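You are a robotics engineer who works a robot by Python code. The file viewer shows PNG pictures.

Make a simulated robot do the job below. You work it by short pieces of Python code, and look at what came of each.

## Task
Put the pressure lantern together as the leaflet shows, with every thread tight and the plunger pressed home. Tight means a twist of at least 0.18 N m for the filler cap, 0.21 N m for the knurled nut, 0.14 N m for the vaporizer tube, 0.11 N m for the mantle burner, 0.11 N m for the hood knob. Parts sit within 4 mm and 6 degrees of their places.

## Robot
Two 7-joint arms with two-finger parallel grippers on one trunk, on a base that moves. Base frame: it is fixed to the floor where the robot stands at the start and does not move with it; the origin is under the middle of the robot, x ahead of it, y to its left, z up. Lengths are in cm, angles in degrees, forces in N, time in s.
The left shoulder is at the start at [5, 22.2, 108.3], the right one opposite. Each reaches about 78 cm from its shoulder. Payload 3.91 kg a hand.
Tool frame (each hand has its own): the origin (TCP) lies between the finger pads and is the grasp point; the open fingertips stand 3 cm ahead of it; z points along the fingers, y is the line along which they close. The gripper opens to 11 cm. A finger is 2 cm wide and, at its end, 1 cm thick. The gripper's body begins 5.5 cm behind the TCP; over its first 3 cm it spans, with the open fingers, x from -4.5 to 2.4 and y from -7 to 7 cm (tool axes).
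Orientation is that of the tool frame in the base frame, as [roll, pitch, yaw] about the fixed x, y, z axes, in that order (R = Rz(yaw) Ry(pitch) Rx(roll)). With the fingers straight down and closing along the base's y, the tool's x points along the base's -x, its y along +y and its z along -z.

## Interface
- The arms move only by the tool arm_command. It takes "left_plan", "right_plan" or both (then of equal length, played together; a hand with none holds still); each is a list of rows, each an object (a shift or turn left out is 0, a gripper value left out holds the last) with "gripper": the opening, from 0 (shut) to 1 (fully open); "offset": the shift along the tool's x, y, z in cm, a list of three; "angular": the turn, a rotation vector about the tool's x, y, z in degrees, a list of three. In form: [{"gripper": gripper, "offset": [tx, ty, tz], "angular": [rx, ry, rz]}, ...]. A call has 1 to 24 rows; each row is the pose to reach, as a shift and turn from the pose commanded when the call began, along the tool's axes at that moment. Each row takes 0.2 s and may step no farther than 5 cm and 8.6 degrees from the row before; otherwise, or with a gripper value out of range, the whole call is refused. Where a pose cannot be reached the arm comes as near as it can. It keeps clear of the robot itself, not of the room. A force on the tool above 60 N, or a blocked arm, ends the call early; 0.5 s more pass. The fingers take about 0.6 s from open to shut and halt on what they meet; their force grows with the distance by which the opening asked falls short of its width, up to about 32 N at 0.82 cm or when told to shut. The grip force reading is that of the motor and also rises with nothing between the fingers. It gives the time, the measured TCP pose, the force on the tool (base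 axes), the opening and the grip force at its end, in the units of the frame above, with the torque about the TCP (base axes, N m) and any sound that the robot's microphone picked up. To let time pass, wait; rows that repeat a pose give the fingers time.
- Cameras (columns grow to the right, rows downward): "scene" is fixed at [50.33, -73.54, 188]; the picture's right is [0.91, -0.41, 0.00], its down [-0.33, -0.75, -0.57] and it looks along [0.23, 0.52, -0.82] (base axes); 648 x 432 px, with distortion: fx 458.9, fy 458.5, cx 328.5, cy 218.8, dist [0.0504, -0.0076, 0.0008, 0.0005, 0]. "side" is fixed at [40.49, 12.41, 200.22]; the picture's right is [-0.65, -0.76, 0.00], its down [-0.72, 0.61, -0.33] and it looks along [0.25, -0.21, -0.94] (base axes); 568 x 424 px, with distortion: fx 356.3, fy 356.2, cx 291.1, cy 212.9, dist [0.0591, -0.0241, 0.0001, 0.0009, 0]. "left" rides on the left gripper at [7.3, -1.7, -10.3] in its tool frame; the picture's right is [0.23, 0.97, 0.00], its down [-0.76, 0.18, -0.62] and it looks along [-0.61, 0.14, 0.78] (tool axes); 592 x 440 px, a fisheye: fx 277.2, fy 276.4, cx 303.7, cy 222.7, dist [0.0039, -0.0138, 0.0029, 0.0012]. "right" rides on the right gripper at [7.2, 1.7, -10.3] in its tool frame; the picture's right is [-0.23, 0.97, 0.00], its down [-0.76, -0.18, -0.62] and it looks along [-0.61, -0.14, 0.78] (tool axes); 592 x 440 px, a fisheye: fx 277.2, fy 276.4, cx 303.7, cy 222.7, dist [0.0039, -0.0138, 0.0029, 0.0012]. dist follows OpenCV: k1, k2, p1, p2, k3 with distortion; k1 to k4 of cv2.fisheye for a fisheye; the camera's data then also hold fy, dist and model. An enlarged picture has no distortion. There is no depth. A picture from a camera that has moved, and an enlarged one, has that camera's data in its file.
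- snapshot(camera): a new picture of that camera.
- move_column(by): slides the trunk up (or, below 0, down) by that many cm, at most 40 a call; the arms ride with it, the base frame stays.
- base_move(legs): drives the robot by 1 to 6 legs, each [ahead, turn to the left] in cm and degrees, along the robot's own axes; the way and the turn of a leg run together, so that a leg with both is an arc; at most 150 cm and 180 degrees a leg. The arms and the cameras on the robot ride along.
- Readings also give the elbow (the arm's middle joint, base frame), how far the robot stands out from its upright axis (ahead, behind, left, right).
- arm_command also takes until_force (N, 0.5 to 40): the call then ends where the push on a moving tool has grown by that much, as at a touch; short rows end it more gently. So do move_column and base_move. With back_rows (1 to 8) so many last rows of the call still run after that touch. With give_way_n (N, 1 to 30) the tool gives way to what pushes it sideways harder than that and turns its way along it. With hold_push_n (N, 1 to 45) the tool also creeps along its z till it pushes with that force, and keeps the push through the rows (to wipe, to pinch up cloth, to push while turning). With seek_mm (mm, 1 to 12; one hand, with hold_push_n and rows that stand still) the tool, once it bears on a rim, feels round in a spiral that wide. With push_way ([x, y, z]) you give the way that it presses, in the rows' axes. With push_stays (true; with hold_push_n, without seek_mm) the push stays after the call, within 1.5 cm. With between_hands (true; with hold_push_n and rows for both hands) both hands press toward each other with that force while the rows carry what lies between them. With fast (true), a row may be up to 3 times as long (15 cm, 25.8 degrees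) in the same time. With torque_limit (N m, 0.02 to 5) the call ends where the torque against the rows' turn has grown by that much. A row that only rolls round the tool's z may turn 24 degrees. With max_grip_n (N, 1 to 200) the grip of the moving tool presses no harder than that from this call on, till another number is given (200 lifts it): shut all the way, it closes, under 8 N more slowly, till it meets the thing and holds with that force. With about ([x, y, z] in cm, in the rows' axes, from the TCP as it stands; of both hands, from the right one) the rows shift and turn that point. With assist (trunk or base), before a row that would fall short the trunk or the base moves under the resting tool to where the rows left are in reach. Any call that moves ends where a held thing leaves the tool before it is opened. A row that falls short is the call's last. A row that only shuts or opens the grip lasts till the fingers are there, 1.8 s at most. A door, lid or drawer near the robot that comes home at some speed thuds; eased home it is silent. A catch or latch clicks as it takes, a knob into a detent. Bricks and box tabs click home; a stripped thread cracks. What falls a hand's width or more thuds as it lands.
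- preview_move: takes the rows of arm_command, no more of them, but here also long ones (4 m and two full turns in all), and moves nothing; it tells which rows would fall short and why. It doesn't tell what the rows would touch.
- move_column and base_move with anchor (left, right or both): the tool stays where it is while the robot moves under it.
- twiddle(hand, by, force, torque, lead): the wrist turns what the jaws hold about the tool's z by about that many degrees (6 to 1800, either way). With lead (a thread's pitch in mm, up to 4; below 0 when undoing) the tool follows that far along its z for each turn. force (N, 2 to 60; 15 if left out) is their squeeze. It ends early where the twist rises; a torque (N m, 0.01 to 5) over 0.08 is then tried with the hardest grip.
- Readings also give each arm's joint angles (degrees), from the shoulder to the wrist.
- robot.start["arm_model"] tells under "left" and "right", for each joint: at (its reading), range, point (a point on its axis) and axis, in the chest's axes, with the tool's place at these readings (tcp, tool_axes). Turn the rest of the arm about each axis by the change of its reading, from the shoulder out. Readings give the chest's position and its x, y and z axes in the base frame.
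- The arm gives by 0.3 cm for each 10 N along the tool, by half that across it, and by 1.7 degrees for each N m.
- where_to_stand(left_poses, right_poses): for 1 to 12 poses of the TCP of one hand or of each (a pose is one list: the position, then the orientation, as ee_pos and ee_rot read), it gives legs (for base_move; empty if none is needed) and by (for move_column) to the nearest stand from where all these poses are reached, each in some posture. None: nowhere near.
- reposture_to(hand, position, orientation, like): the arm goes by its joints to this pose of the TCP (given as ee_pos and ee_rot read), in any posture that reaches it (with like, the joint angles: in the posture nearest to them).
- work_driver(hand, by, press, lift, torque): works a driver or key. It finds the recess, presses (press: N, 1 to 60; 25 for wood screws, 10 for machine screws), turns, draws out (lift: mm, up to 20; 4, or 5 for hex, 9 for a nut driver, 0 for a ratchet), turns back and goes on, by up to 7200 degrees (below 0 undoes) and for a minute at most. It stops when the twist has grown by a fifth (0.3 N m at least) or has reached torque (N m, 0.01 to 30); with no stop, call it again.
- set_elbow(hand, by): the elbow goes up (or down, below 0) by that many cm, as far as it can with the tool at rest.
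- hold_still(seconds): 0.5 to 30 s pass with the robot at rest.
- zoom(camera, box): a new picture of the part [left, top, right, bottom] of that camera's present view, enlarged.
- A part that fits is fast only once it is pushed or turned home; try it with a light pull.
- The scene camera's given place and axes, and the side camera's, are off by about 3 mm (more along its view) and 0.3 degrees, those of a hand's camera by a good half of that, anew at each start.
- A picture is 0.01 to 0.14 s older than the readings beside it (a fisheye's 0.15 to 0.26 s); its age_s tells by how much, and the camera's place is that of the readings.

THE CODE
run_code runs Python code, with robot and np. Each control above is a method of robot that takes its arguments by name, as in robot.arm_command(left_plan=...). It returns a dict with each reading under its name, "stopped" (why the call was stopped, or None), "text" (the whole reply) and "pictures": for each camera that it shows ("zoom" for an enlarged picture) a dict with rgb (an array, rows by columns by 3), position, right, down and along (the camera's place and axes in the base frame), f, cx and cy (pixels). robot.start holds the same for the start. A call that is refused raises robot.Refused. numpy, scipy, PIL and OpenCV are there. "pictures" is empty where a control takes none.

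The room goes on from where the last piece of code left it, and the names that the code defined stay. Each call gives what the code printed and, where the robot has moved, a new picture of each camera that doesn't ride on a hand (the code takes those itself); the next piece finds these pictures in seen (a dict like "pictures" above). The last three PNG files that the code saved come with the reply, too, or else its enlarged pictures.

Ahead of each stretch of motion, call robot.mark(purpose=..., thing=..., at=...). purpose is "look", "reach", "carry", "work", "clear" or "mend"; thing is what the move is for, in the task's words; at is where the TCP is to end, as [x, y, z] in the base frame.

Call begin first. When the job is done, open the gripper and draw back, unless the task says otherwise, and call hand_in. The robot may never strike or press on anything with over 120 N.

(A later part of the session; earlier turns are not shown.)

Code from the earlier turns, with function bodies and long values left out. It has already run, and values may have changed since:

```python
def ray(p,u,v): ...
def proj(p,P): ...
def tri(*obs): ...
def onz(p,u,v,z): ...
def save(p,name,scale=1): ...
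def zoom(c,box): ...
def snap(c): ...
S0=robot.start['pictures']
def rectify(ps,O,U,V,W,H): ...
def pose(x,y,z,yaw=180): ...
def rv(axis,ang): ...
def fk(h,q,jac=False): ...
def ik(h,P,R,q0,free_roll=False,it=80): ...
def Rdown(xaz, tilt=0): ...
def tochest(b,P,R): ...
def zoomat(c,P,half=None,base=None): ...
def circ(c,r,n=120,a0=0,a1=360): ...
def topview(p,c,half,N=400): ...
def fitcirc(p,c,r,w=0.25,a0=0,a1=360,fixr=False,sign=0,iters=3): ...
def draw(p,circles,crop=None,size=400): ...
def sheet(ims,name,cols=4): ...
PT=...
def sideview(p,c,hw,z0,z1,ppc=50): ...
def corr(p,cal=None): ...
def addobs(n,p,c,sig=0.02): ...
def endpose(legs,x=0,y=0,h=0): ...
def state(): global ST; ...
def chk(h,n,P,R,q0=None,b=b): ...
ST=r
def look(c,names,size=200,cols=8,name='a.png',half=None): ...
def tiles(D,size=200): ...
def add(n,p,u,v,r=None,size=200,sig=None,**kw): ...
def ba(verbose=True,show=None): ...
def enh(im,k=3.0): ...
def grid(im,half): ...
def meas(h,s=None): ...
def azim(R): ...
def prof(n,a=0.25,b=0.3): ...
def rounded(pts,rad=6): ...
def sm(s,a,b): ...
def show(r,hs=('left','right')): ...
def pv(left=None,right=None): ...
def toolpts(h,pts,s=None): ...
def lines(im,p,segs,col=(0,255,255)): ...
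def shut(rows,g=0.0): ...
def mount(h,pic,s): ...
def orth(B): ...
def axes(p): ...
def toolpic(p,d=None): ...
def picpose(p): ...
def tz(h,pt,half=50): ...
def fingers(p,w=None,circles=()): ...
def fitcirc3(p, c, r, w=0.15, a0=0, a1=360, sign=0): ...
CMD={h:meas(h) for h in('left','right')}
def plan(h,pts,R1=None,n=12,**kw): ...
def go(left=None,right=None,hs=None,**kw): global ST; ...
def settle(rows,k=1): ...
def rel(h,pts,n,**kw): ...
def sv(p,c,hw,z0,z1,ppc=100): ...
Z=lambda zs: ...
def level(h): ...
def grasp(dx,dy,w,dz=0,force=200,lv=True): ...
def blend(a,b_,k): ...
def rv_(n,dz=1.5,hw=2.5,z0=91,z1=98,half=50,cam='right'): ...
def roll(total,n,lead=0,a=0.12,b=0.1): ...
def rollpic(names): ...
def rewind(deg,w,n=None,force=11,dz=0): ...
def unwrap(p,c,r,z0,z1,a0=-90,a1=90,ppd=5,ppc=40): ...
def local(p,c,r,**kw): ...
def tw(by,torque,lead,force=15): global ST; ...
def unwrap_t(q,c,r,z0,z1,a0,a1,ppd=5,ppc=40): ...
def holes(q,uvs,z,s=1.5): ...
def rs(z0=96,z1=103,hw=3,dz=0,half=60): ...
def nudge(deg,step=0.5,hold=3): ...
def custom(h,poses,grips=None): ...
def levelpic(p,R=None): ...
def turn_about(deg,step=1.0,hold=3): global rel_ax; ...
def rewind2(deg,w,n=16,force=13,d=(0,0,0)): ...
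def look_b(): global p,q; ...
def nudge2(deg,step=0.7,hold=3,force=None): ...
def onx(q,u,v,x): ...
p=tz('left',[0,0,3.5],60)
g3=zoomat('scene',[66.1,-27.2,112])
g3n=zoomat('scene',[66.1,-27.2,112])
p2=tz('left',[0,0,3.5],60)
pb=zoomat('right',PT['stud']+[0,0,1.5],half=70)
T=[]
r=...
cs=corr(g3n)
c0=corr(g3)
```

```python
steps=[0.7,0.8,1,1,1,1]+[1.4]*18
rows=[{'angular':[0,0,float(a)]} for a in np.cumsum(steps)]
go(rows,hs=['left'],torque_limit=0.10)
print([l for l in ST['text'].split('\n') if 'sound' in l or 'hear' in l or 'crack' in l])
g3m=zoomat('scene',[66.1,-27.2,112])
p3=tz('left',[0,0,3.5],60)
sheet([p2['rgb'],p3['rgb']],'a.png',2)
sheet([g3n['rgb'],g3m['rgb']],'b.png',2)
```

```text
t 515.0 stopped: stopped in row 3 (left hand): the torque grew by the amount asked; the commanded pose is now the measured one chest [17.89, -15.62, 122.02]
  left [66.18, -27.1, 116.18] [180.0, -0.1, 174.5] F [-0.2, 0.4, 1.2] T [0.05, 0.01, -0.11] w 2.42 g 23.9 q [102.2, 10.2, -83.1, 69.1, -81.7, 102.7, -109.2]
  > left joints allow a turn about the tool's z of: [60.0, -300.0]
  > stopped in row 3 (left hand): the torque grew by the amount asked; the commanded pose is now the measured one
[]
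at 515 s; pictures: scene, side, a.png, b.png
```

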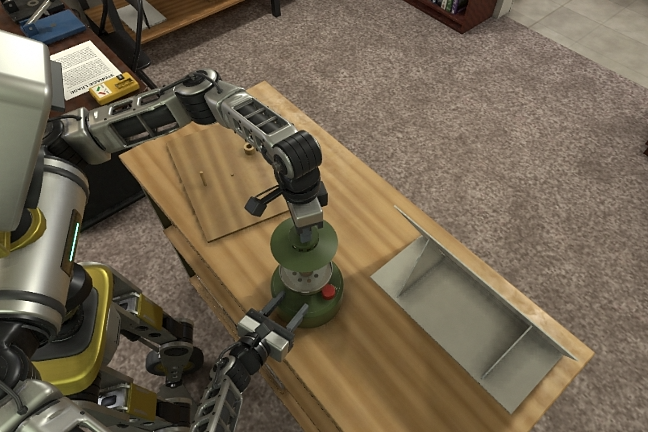

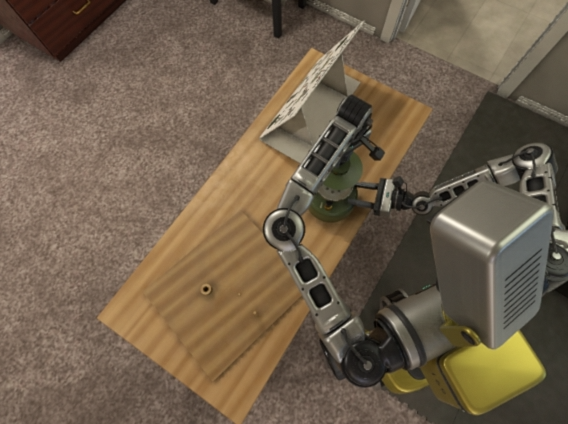

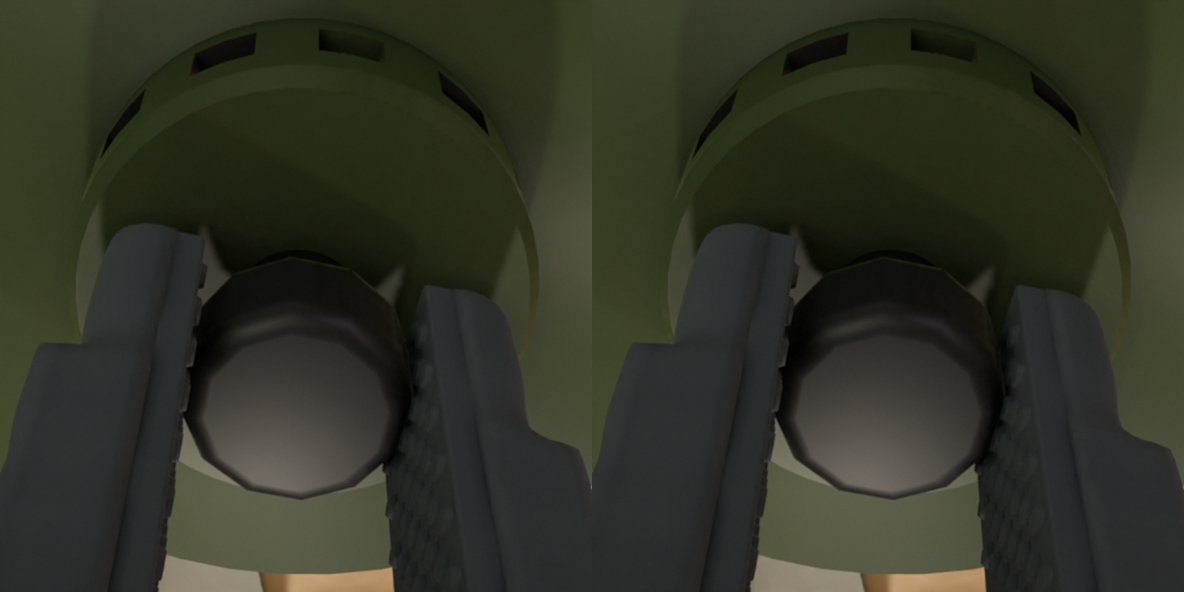

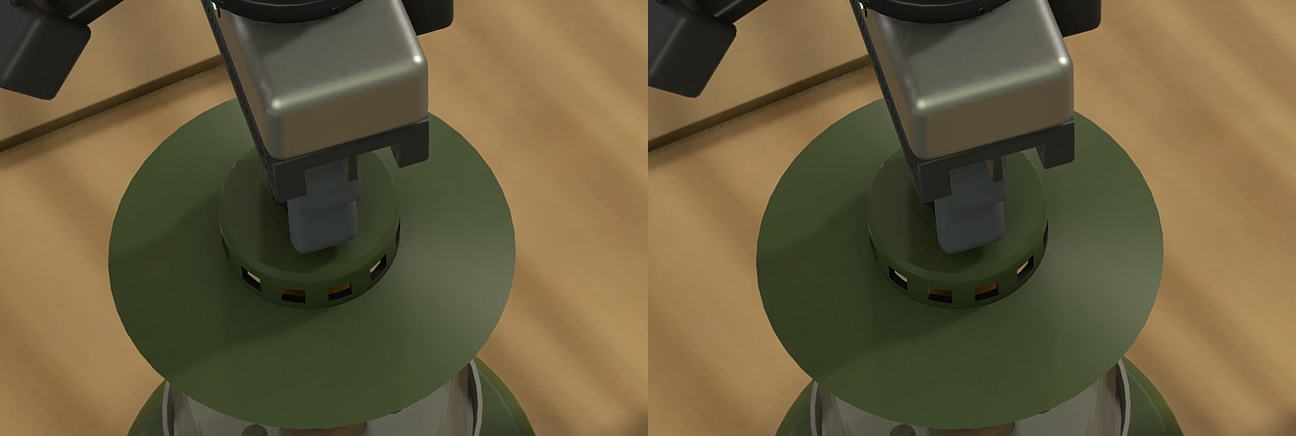

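```python
steps=[0.35,0.35,0.3,0.25,0.2]+[0.12]*6+[0.08]*7
rows=[{'angular':[0,0,float(a)]} for a in np.cumsum(steps)];print(sum(steps))
go(rows,hs=['left'])
T=[ST['left_ft_torque'][2]]
for i in range(2):
    r=robot.hold_still(seconds=0.5);T.append(r['left_ft_torque'][2])
print(T,r['left_ee_rot'])
g3o=zoomat('scene',[66.1,-27.2,112])
p4=tz('left',[0,0,3.5],60)
sheet([p3['rgb'],p4['rgb']],'a.png',2)
```

```text
2.73
t 518.7 stopped: None chest [17.9, -15.62, 122.02]
  left [66.19, -27.1, 116.18] [-180.0, -0.1, 172.6] F [-1.5, 1.3, 0.3] T [0.02, 0.0, 0.15] w 2.42 g 24.0 q [102.1, 10.2, -83.0, 69.0, -81.8, 102.8, -111.1]
  > left joints allow a turn about the tool's z of: [60.0, -290.0]
  meas-cmd left [0.01 0.   0.  ] [ 0.   -0.    0.83]
[0.15, 0.14, 0.1] [-179.9, -0.1, 172.4]
at 520 s; pictures: scene, side, a.png
```

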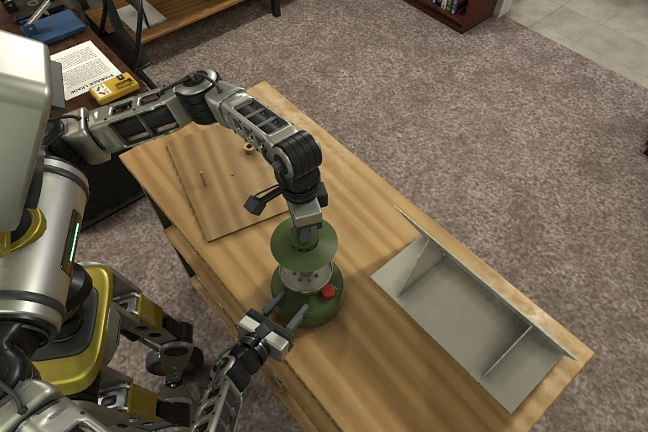

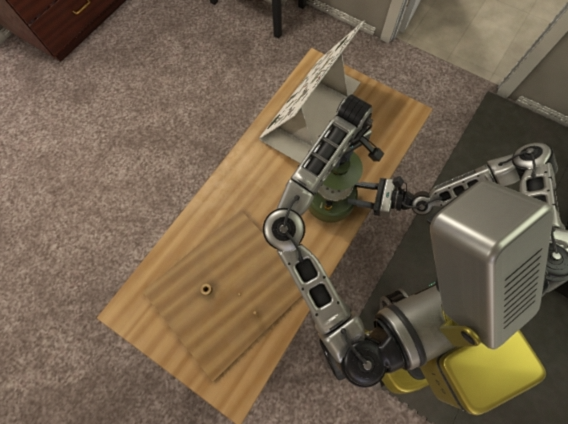

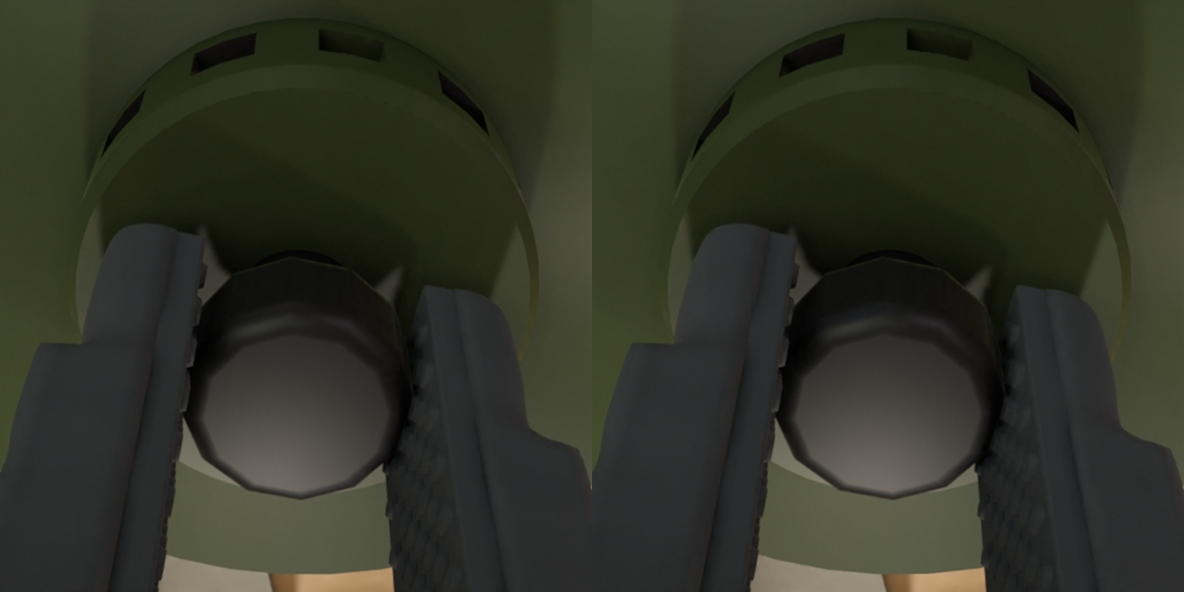

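```python
Pl,Rl=meas('left');CMD['left']=(Pl,Rl)
endL=np.array([56.0,-8.0,122.0])
robot.mark(purpose='clear',thing='pressure lantern',at=endL.tolist())
go([{'gripper':5.0/11}],hs=['left'],max_grip_n=200)
Pl=CMD['left'][0];Pr,Rr=meas('right');CMD['right']=(Pr,Rr)
rl=plan('left',[Pl+[0,0,6.5],endL],None,14,rad=3,grip=11,gspan=(0.25,0.8))
print([P.round(1).tolist() for P,R in plan.poses])
back=-np.array([Rr[0,2],Rr[1,2],0]);back/=np.linalg.norm(back)
rr=plan('right',[Pr+[0,0,1.3],Pr+back*13+[0,0,5]],None,14,rad=0.6,grip=11,gspan=(0.5,0.95))
print([P.round(1).tolist() for P,R in plan.poses])
pv(rl,rr)
```

```text
t 520.3 stopped: None chest [17.91, -15.63, 122.02]
  left [66.19, -27.17, 116.0] [-179.9, 0.0, 172.5] F [0.4, 0.2, -0.1] T [-0.05, -0.04, 0.01] w 5.02 g 0.1 q [102.1, 10.2, -83.0, 69.0, -81.9, 102.7, -111.3]
  > left joints allow a turn about the tool's z of: [60.0, -290.0]
  meas-cmd left [ 0.   -0.07 -0.18] [-0.11 -0.09 -0.1 ]
left len 27.0 maxstep 2.43 cm 0.0 deg
[[66.2, -27.1, 116.6], [66.2, -27.1, 118.1], [66.2, -27.1, 120.2], [65.6, -26.0, 122.2], [64.5, -23.9, 122.5], [63.3, -21.8, 122.4], [62.2, -19.6, 122.4], [61.1, -17.5, 122.3], [59.9, -15.3, 122.2], [58.8, -13.2, 122.2], [57.7, -11.2, 122.1], [56.8, -9.5, 122.0], [56.2, -8.4, 122.0], [56.0, -8.0, 122.0]]
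right len 14.7 maxstep 1.32 cm 0.0 deg
[[59.4, -32.5, 94.6], [59.4, -32.5, 95.3], [58.6, -33.1, 95.9], [57.5, -33.8, 96.2], [56.5, -34.5, 96.6], [55.4, -35.2, 96.9], [54.4, -35.9, 97.3], [53.3, -36.6, 97.7], [52.3, -37.3, 98.0], [51.2, -38.0, 98.4], [50.2, -38.7, 98.7], [49.4, -39.3, 99.0], [48.9, -39.6, 99.2], [48.7, -39.8, 99.3]]
every row is in reach
at 520 s; pictures: scene, side
```

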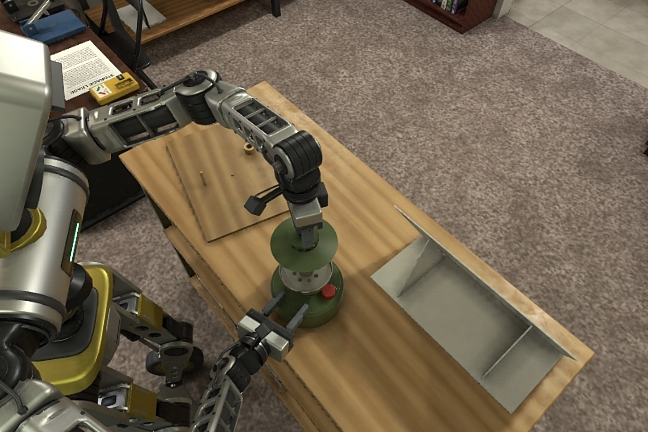

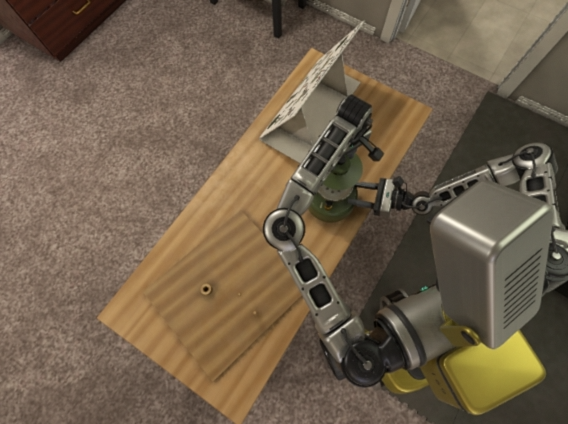

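```python
go(rl,rr)
pr=zoomat('right',[66.1,-27.2,99],half=130);save(pr,'a.png',1.6)
g3=zoomat('scene',[66.1,-27.2,101],half=75);g4=zoomat('side',[66.1,-27.2,101],half=55)
save(g3,'b.png',1.5);save(g4,'c.png',1.5)
```

```text
t 523.5 stopped: None chest [18.17, -15.75, 122.04]
  left [56.18, -8.14, 121.87] [-179.9, 0.0, 172.0] F [0.7, 0.0, 0.1] T [0.02, 0.04, -0.03] w 10.84 g 0.2 q [119.1, 48.6, -85.8, 113.9, -60.9, 105.0, -102.0]
  right [48.69, -39.67, 98.97] [179.1, -74.7, 34.8] F [0.0, 0.0, -0.3] T [0.0, 0.0, -0.01] w 10.95 g 0.0 q [75.5, 76.5, -121.3, 132.8, -73.6, -20.8, -46.9]
  > left joints allow a turn about the tool's z of: [70.0, -300.0]
  > right joints allow a turn about the tool's z of: [220.0, -130.0]
  meas-cmd left [ 0.18 -0.14 -0.13] [-0.1  -0.08 -0.59]
  meas-cmd right [ 0.03  0.1  -0.3 ] [-0.83  0.89 -0.18]
at 524 s; pictures: scene, side, a.png, b.png, c.png
```

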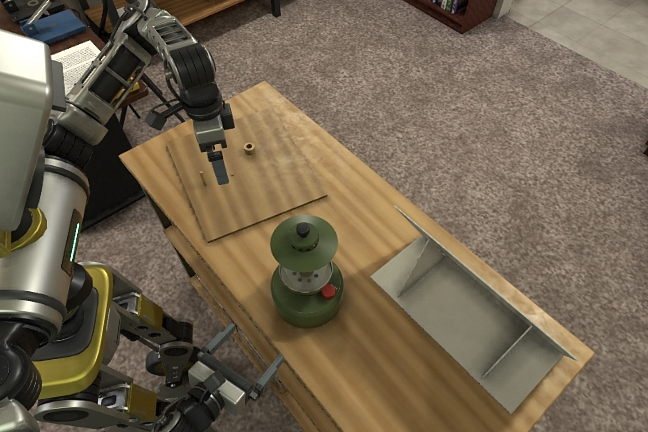

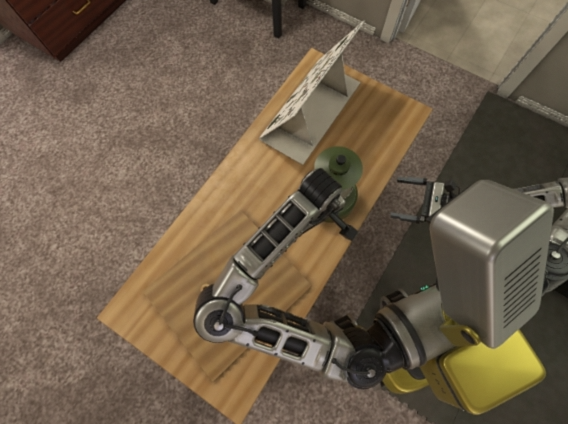

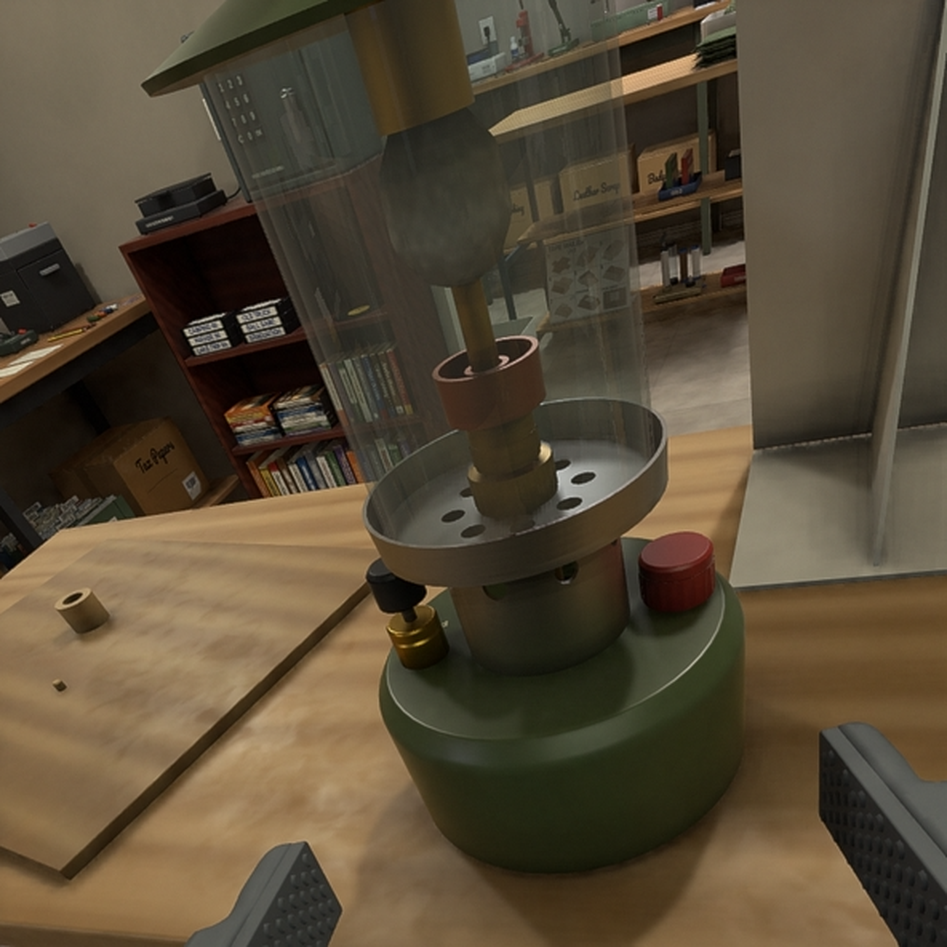

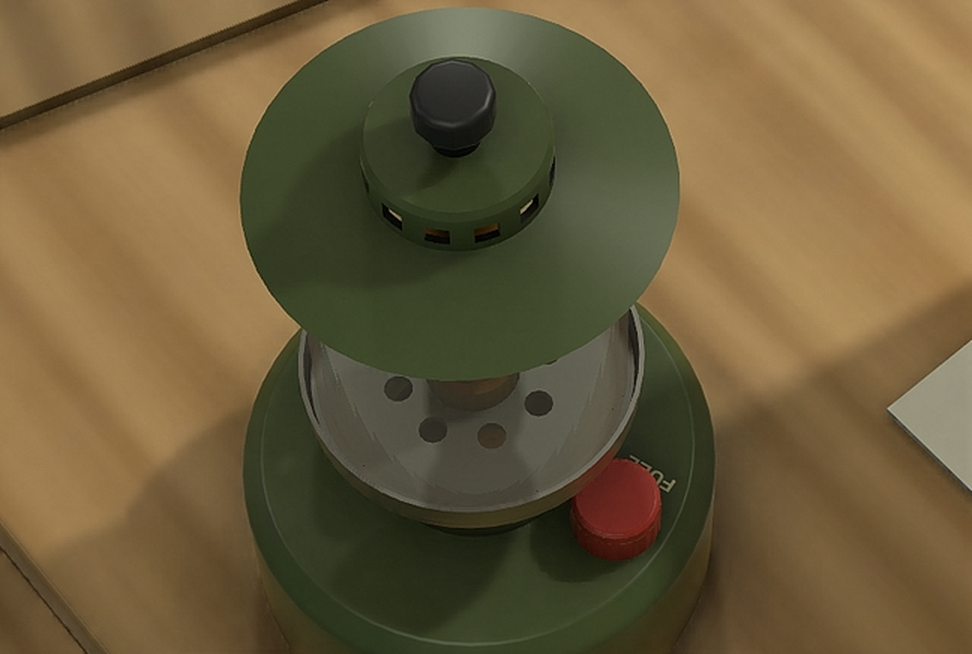

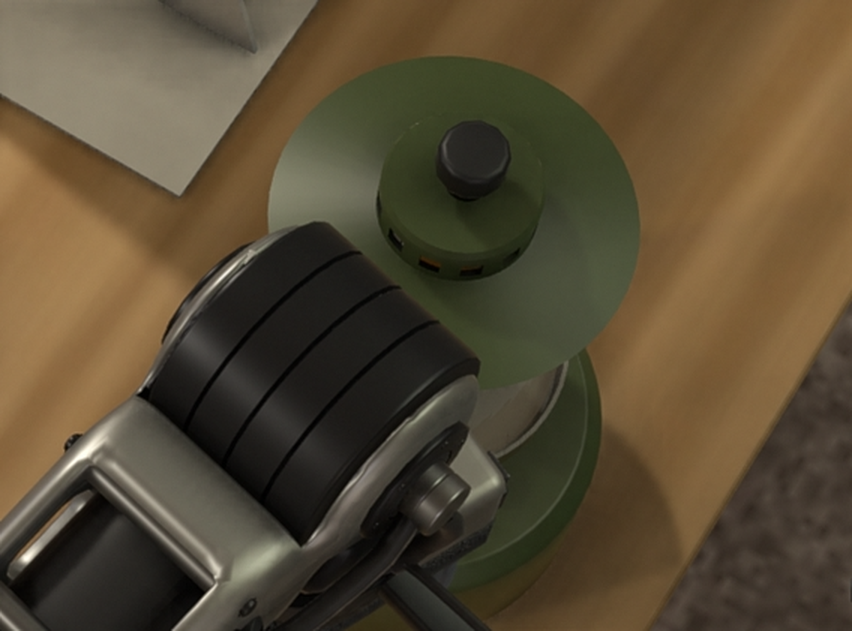

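```python
a=zoomat('right',PT['pump']+[0,0,1],half=28);b_=zoomat('right',PT['fuel']+[0,0,0.5],half=28)
bl=snap('left');print(proj(bl,[[66.2,-27.2,113],[66.1,-27.2,100]]))
sheet([a['rgb'],b_['rgb']],'a.png',2)
save(bl,'b.png',1.5)
n=snap('scene');sheet([S0['scene']['rgb'],n['rgb']],'c.png',2)
cs=corr(g3);c4=corr(g4)
print('hood brim',fitcirc(cs,[66.2,-27.2,109.5],6.8,0.2),fitcirc(c4,[66.2,-27.2,109.5],6.8,0.2,-150,20))
print('plate',fitcirc(cs,[66.1,-27.2,98.7],5.8,0.12,170,340))
print('knob',tri((cs,453/1.5,92/1.5),(c4,474/1.5,154/1.5)))
```

```text
[[116.23584031 226.54488115]
 [161.81377545 167.77729188]]
hood brim (array([ 66.22099941, -27.18068175, 109.5       ]), 6.794164805242352, 0.008283559575024756) (array([ 66.2061271 , -27.14796653, 109.5       ]), 6.784416300797335, 0.008648680203943009)
plate (array([ 66.17455575, -27.15236607,  98.7       ]), 5.863802690033112, 0.007357560133511971)
knob (array([ 66.18, -27.18, 114.66]), [0.06, 0.06])
at 524 s; pictures: a.png, b.png, c.png
```

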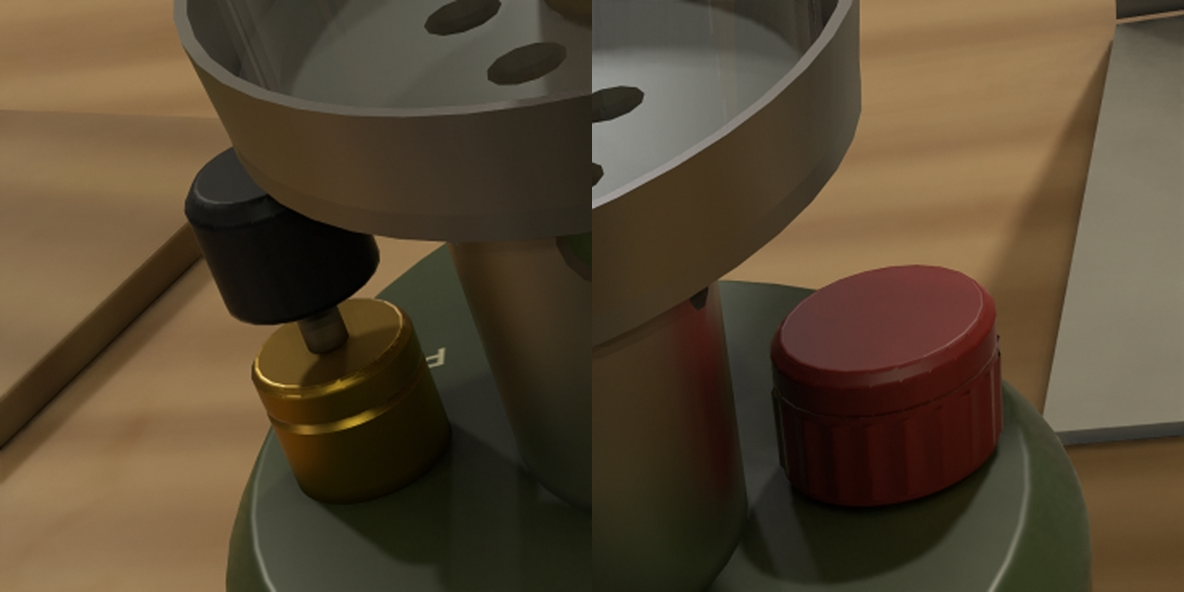

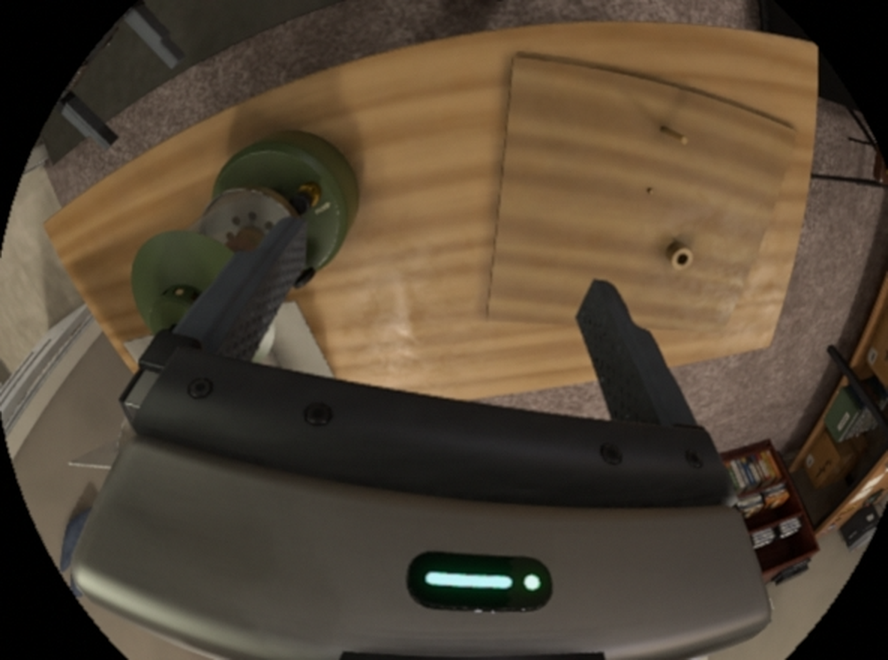

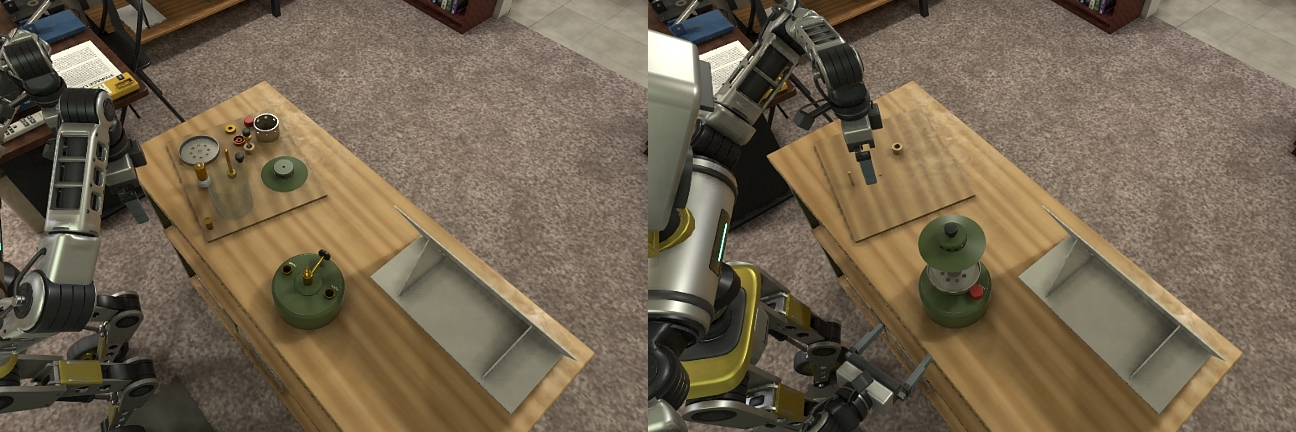

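Request:
hand_in()

```text
Handed in.
```

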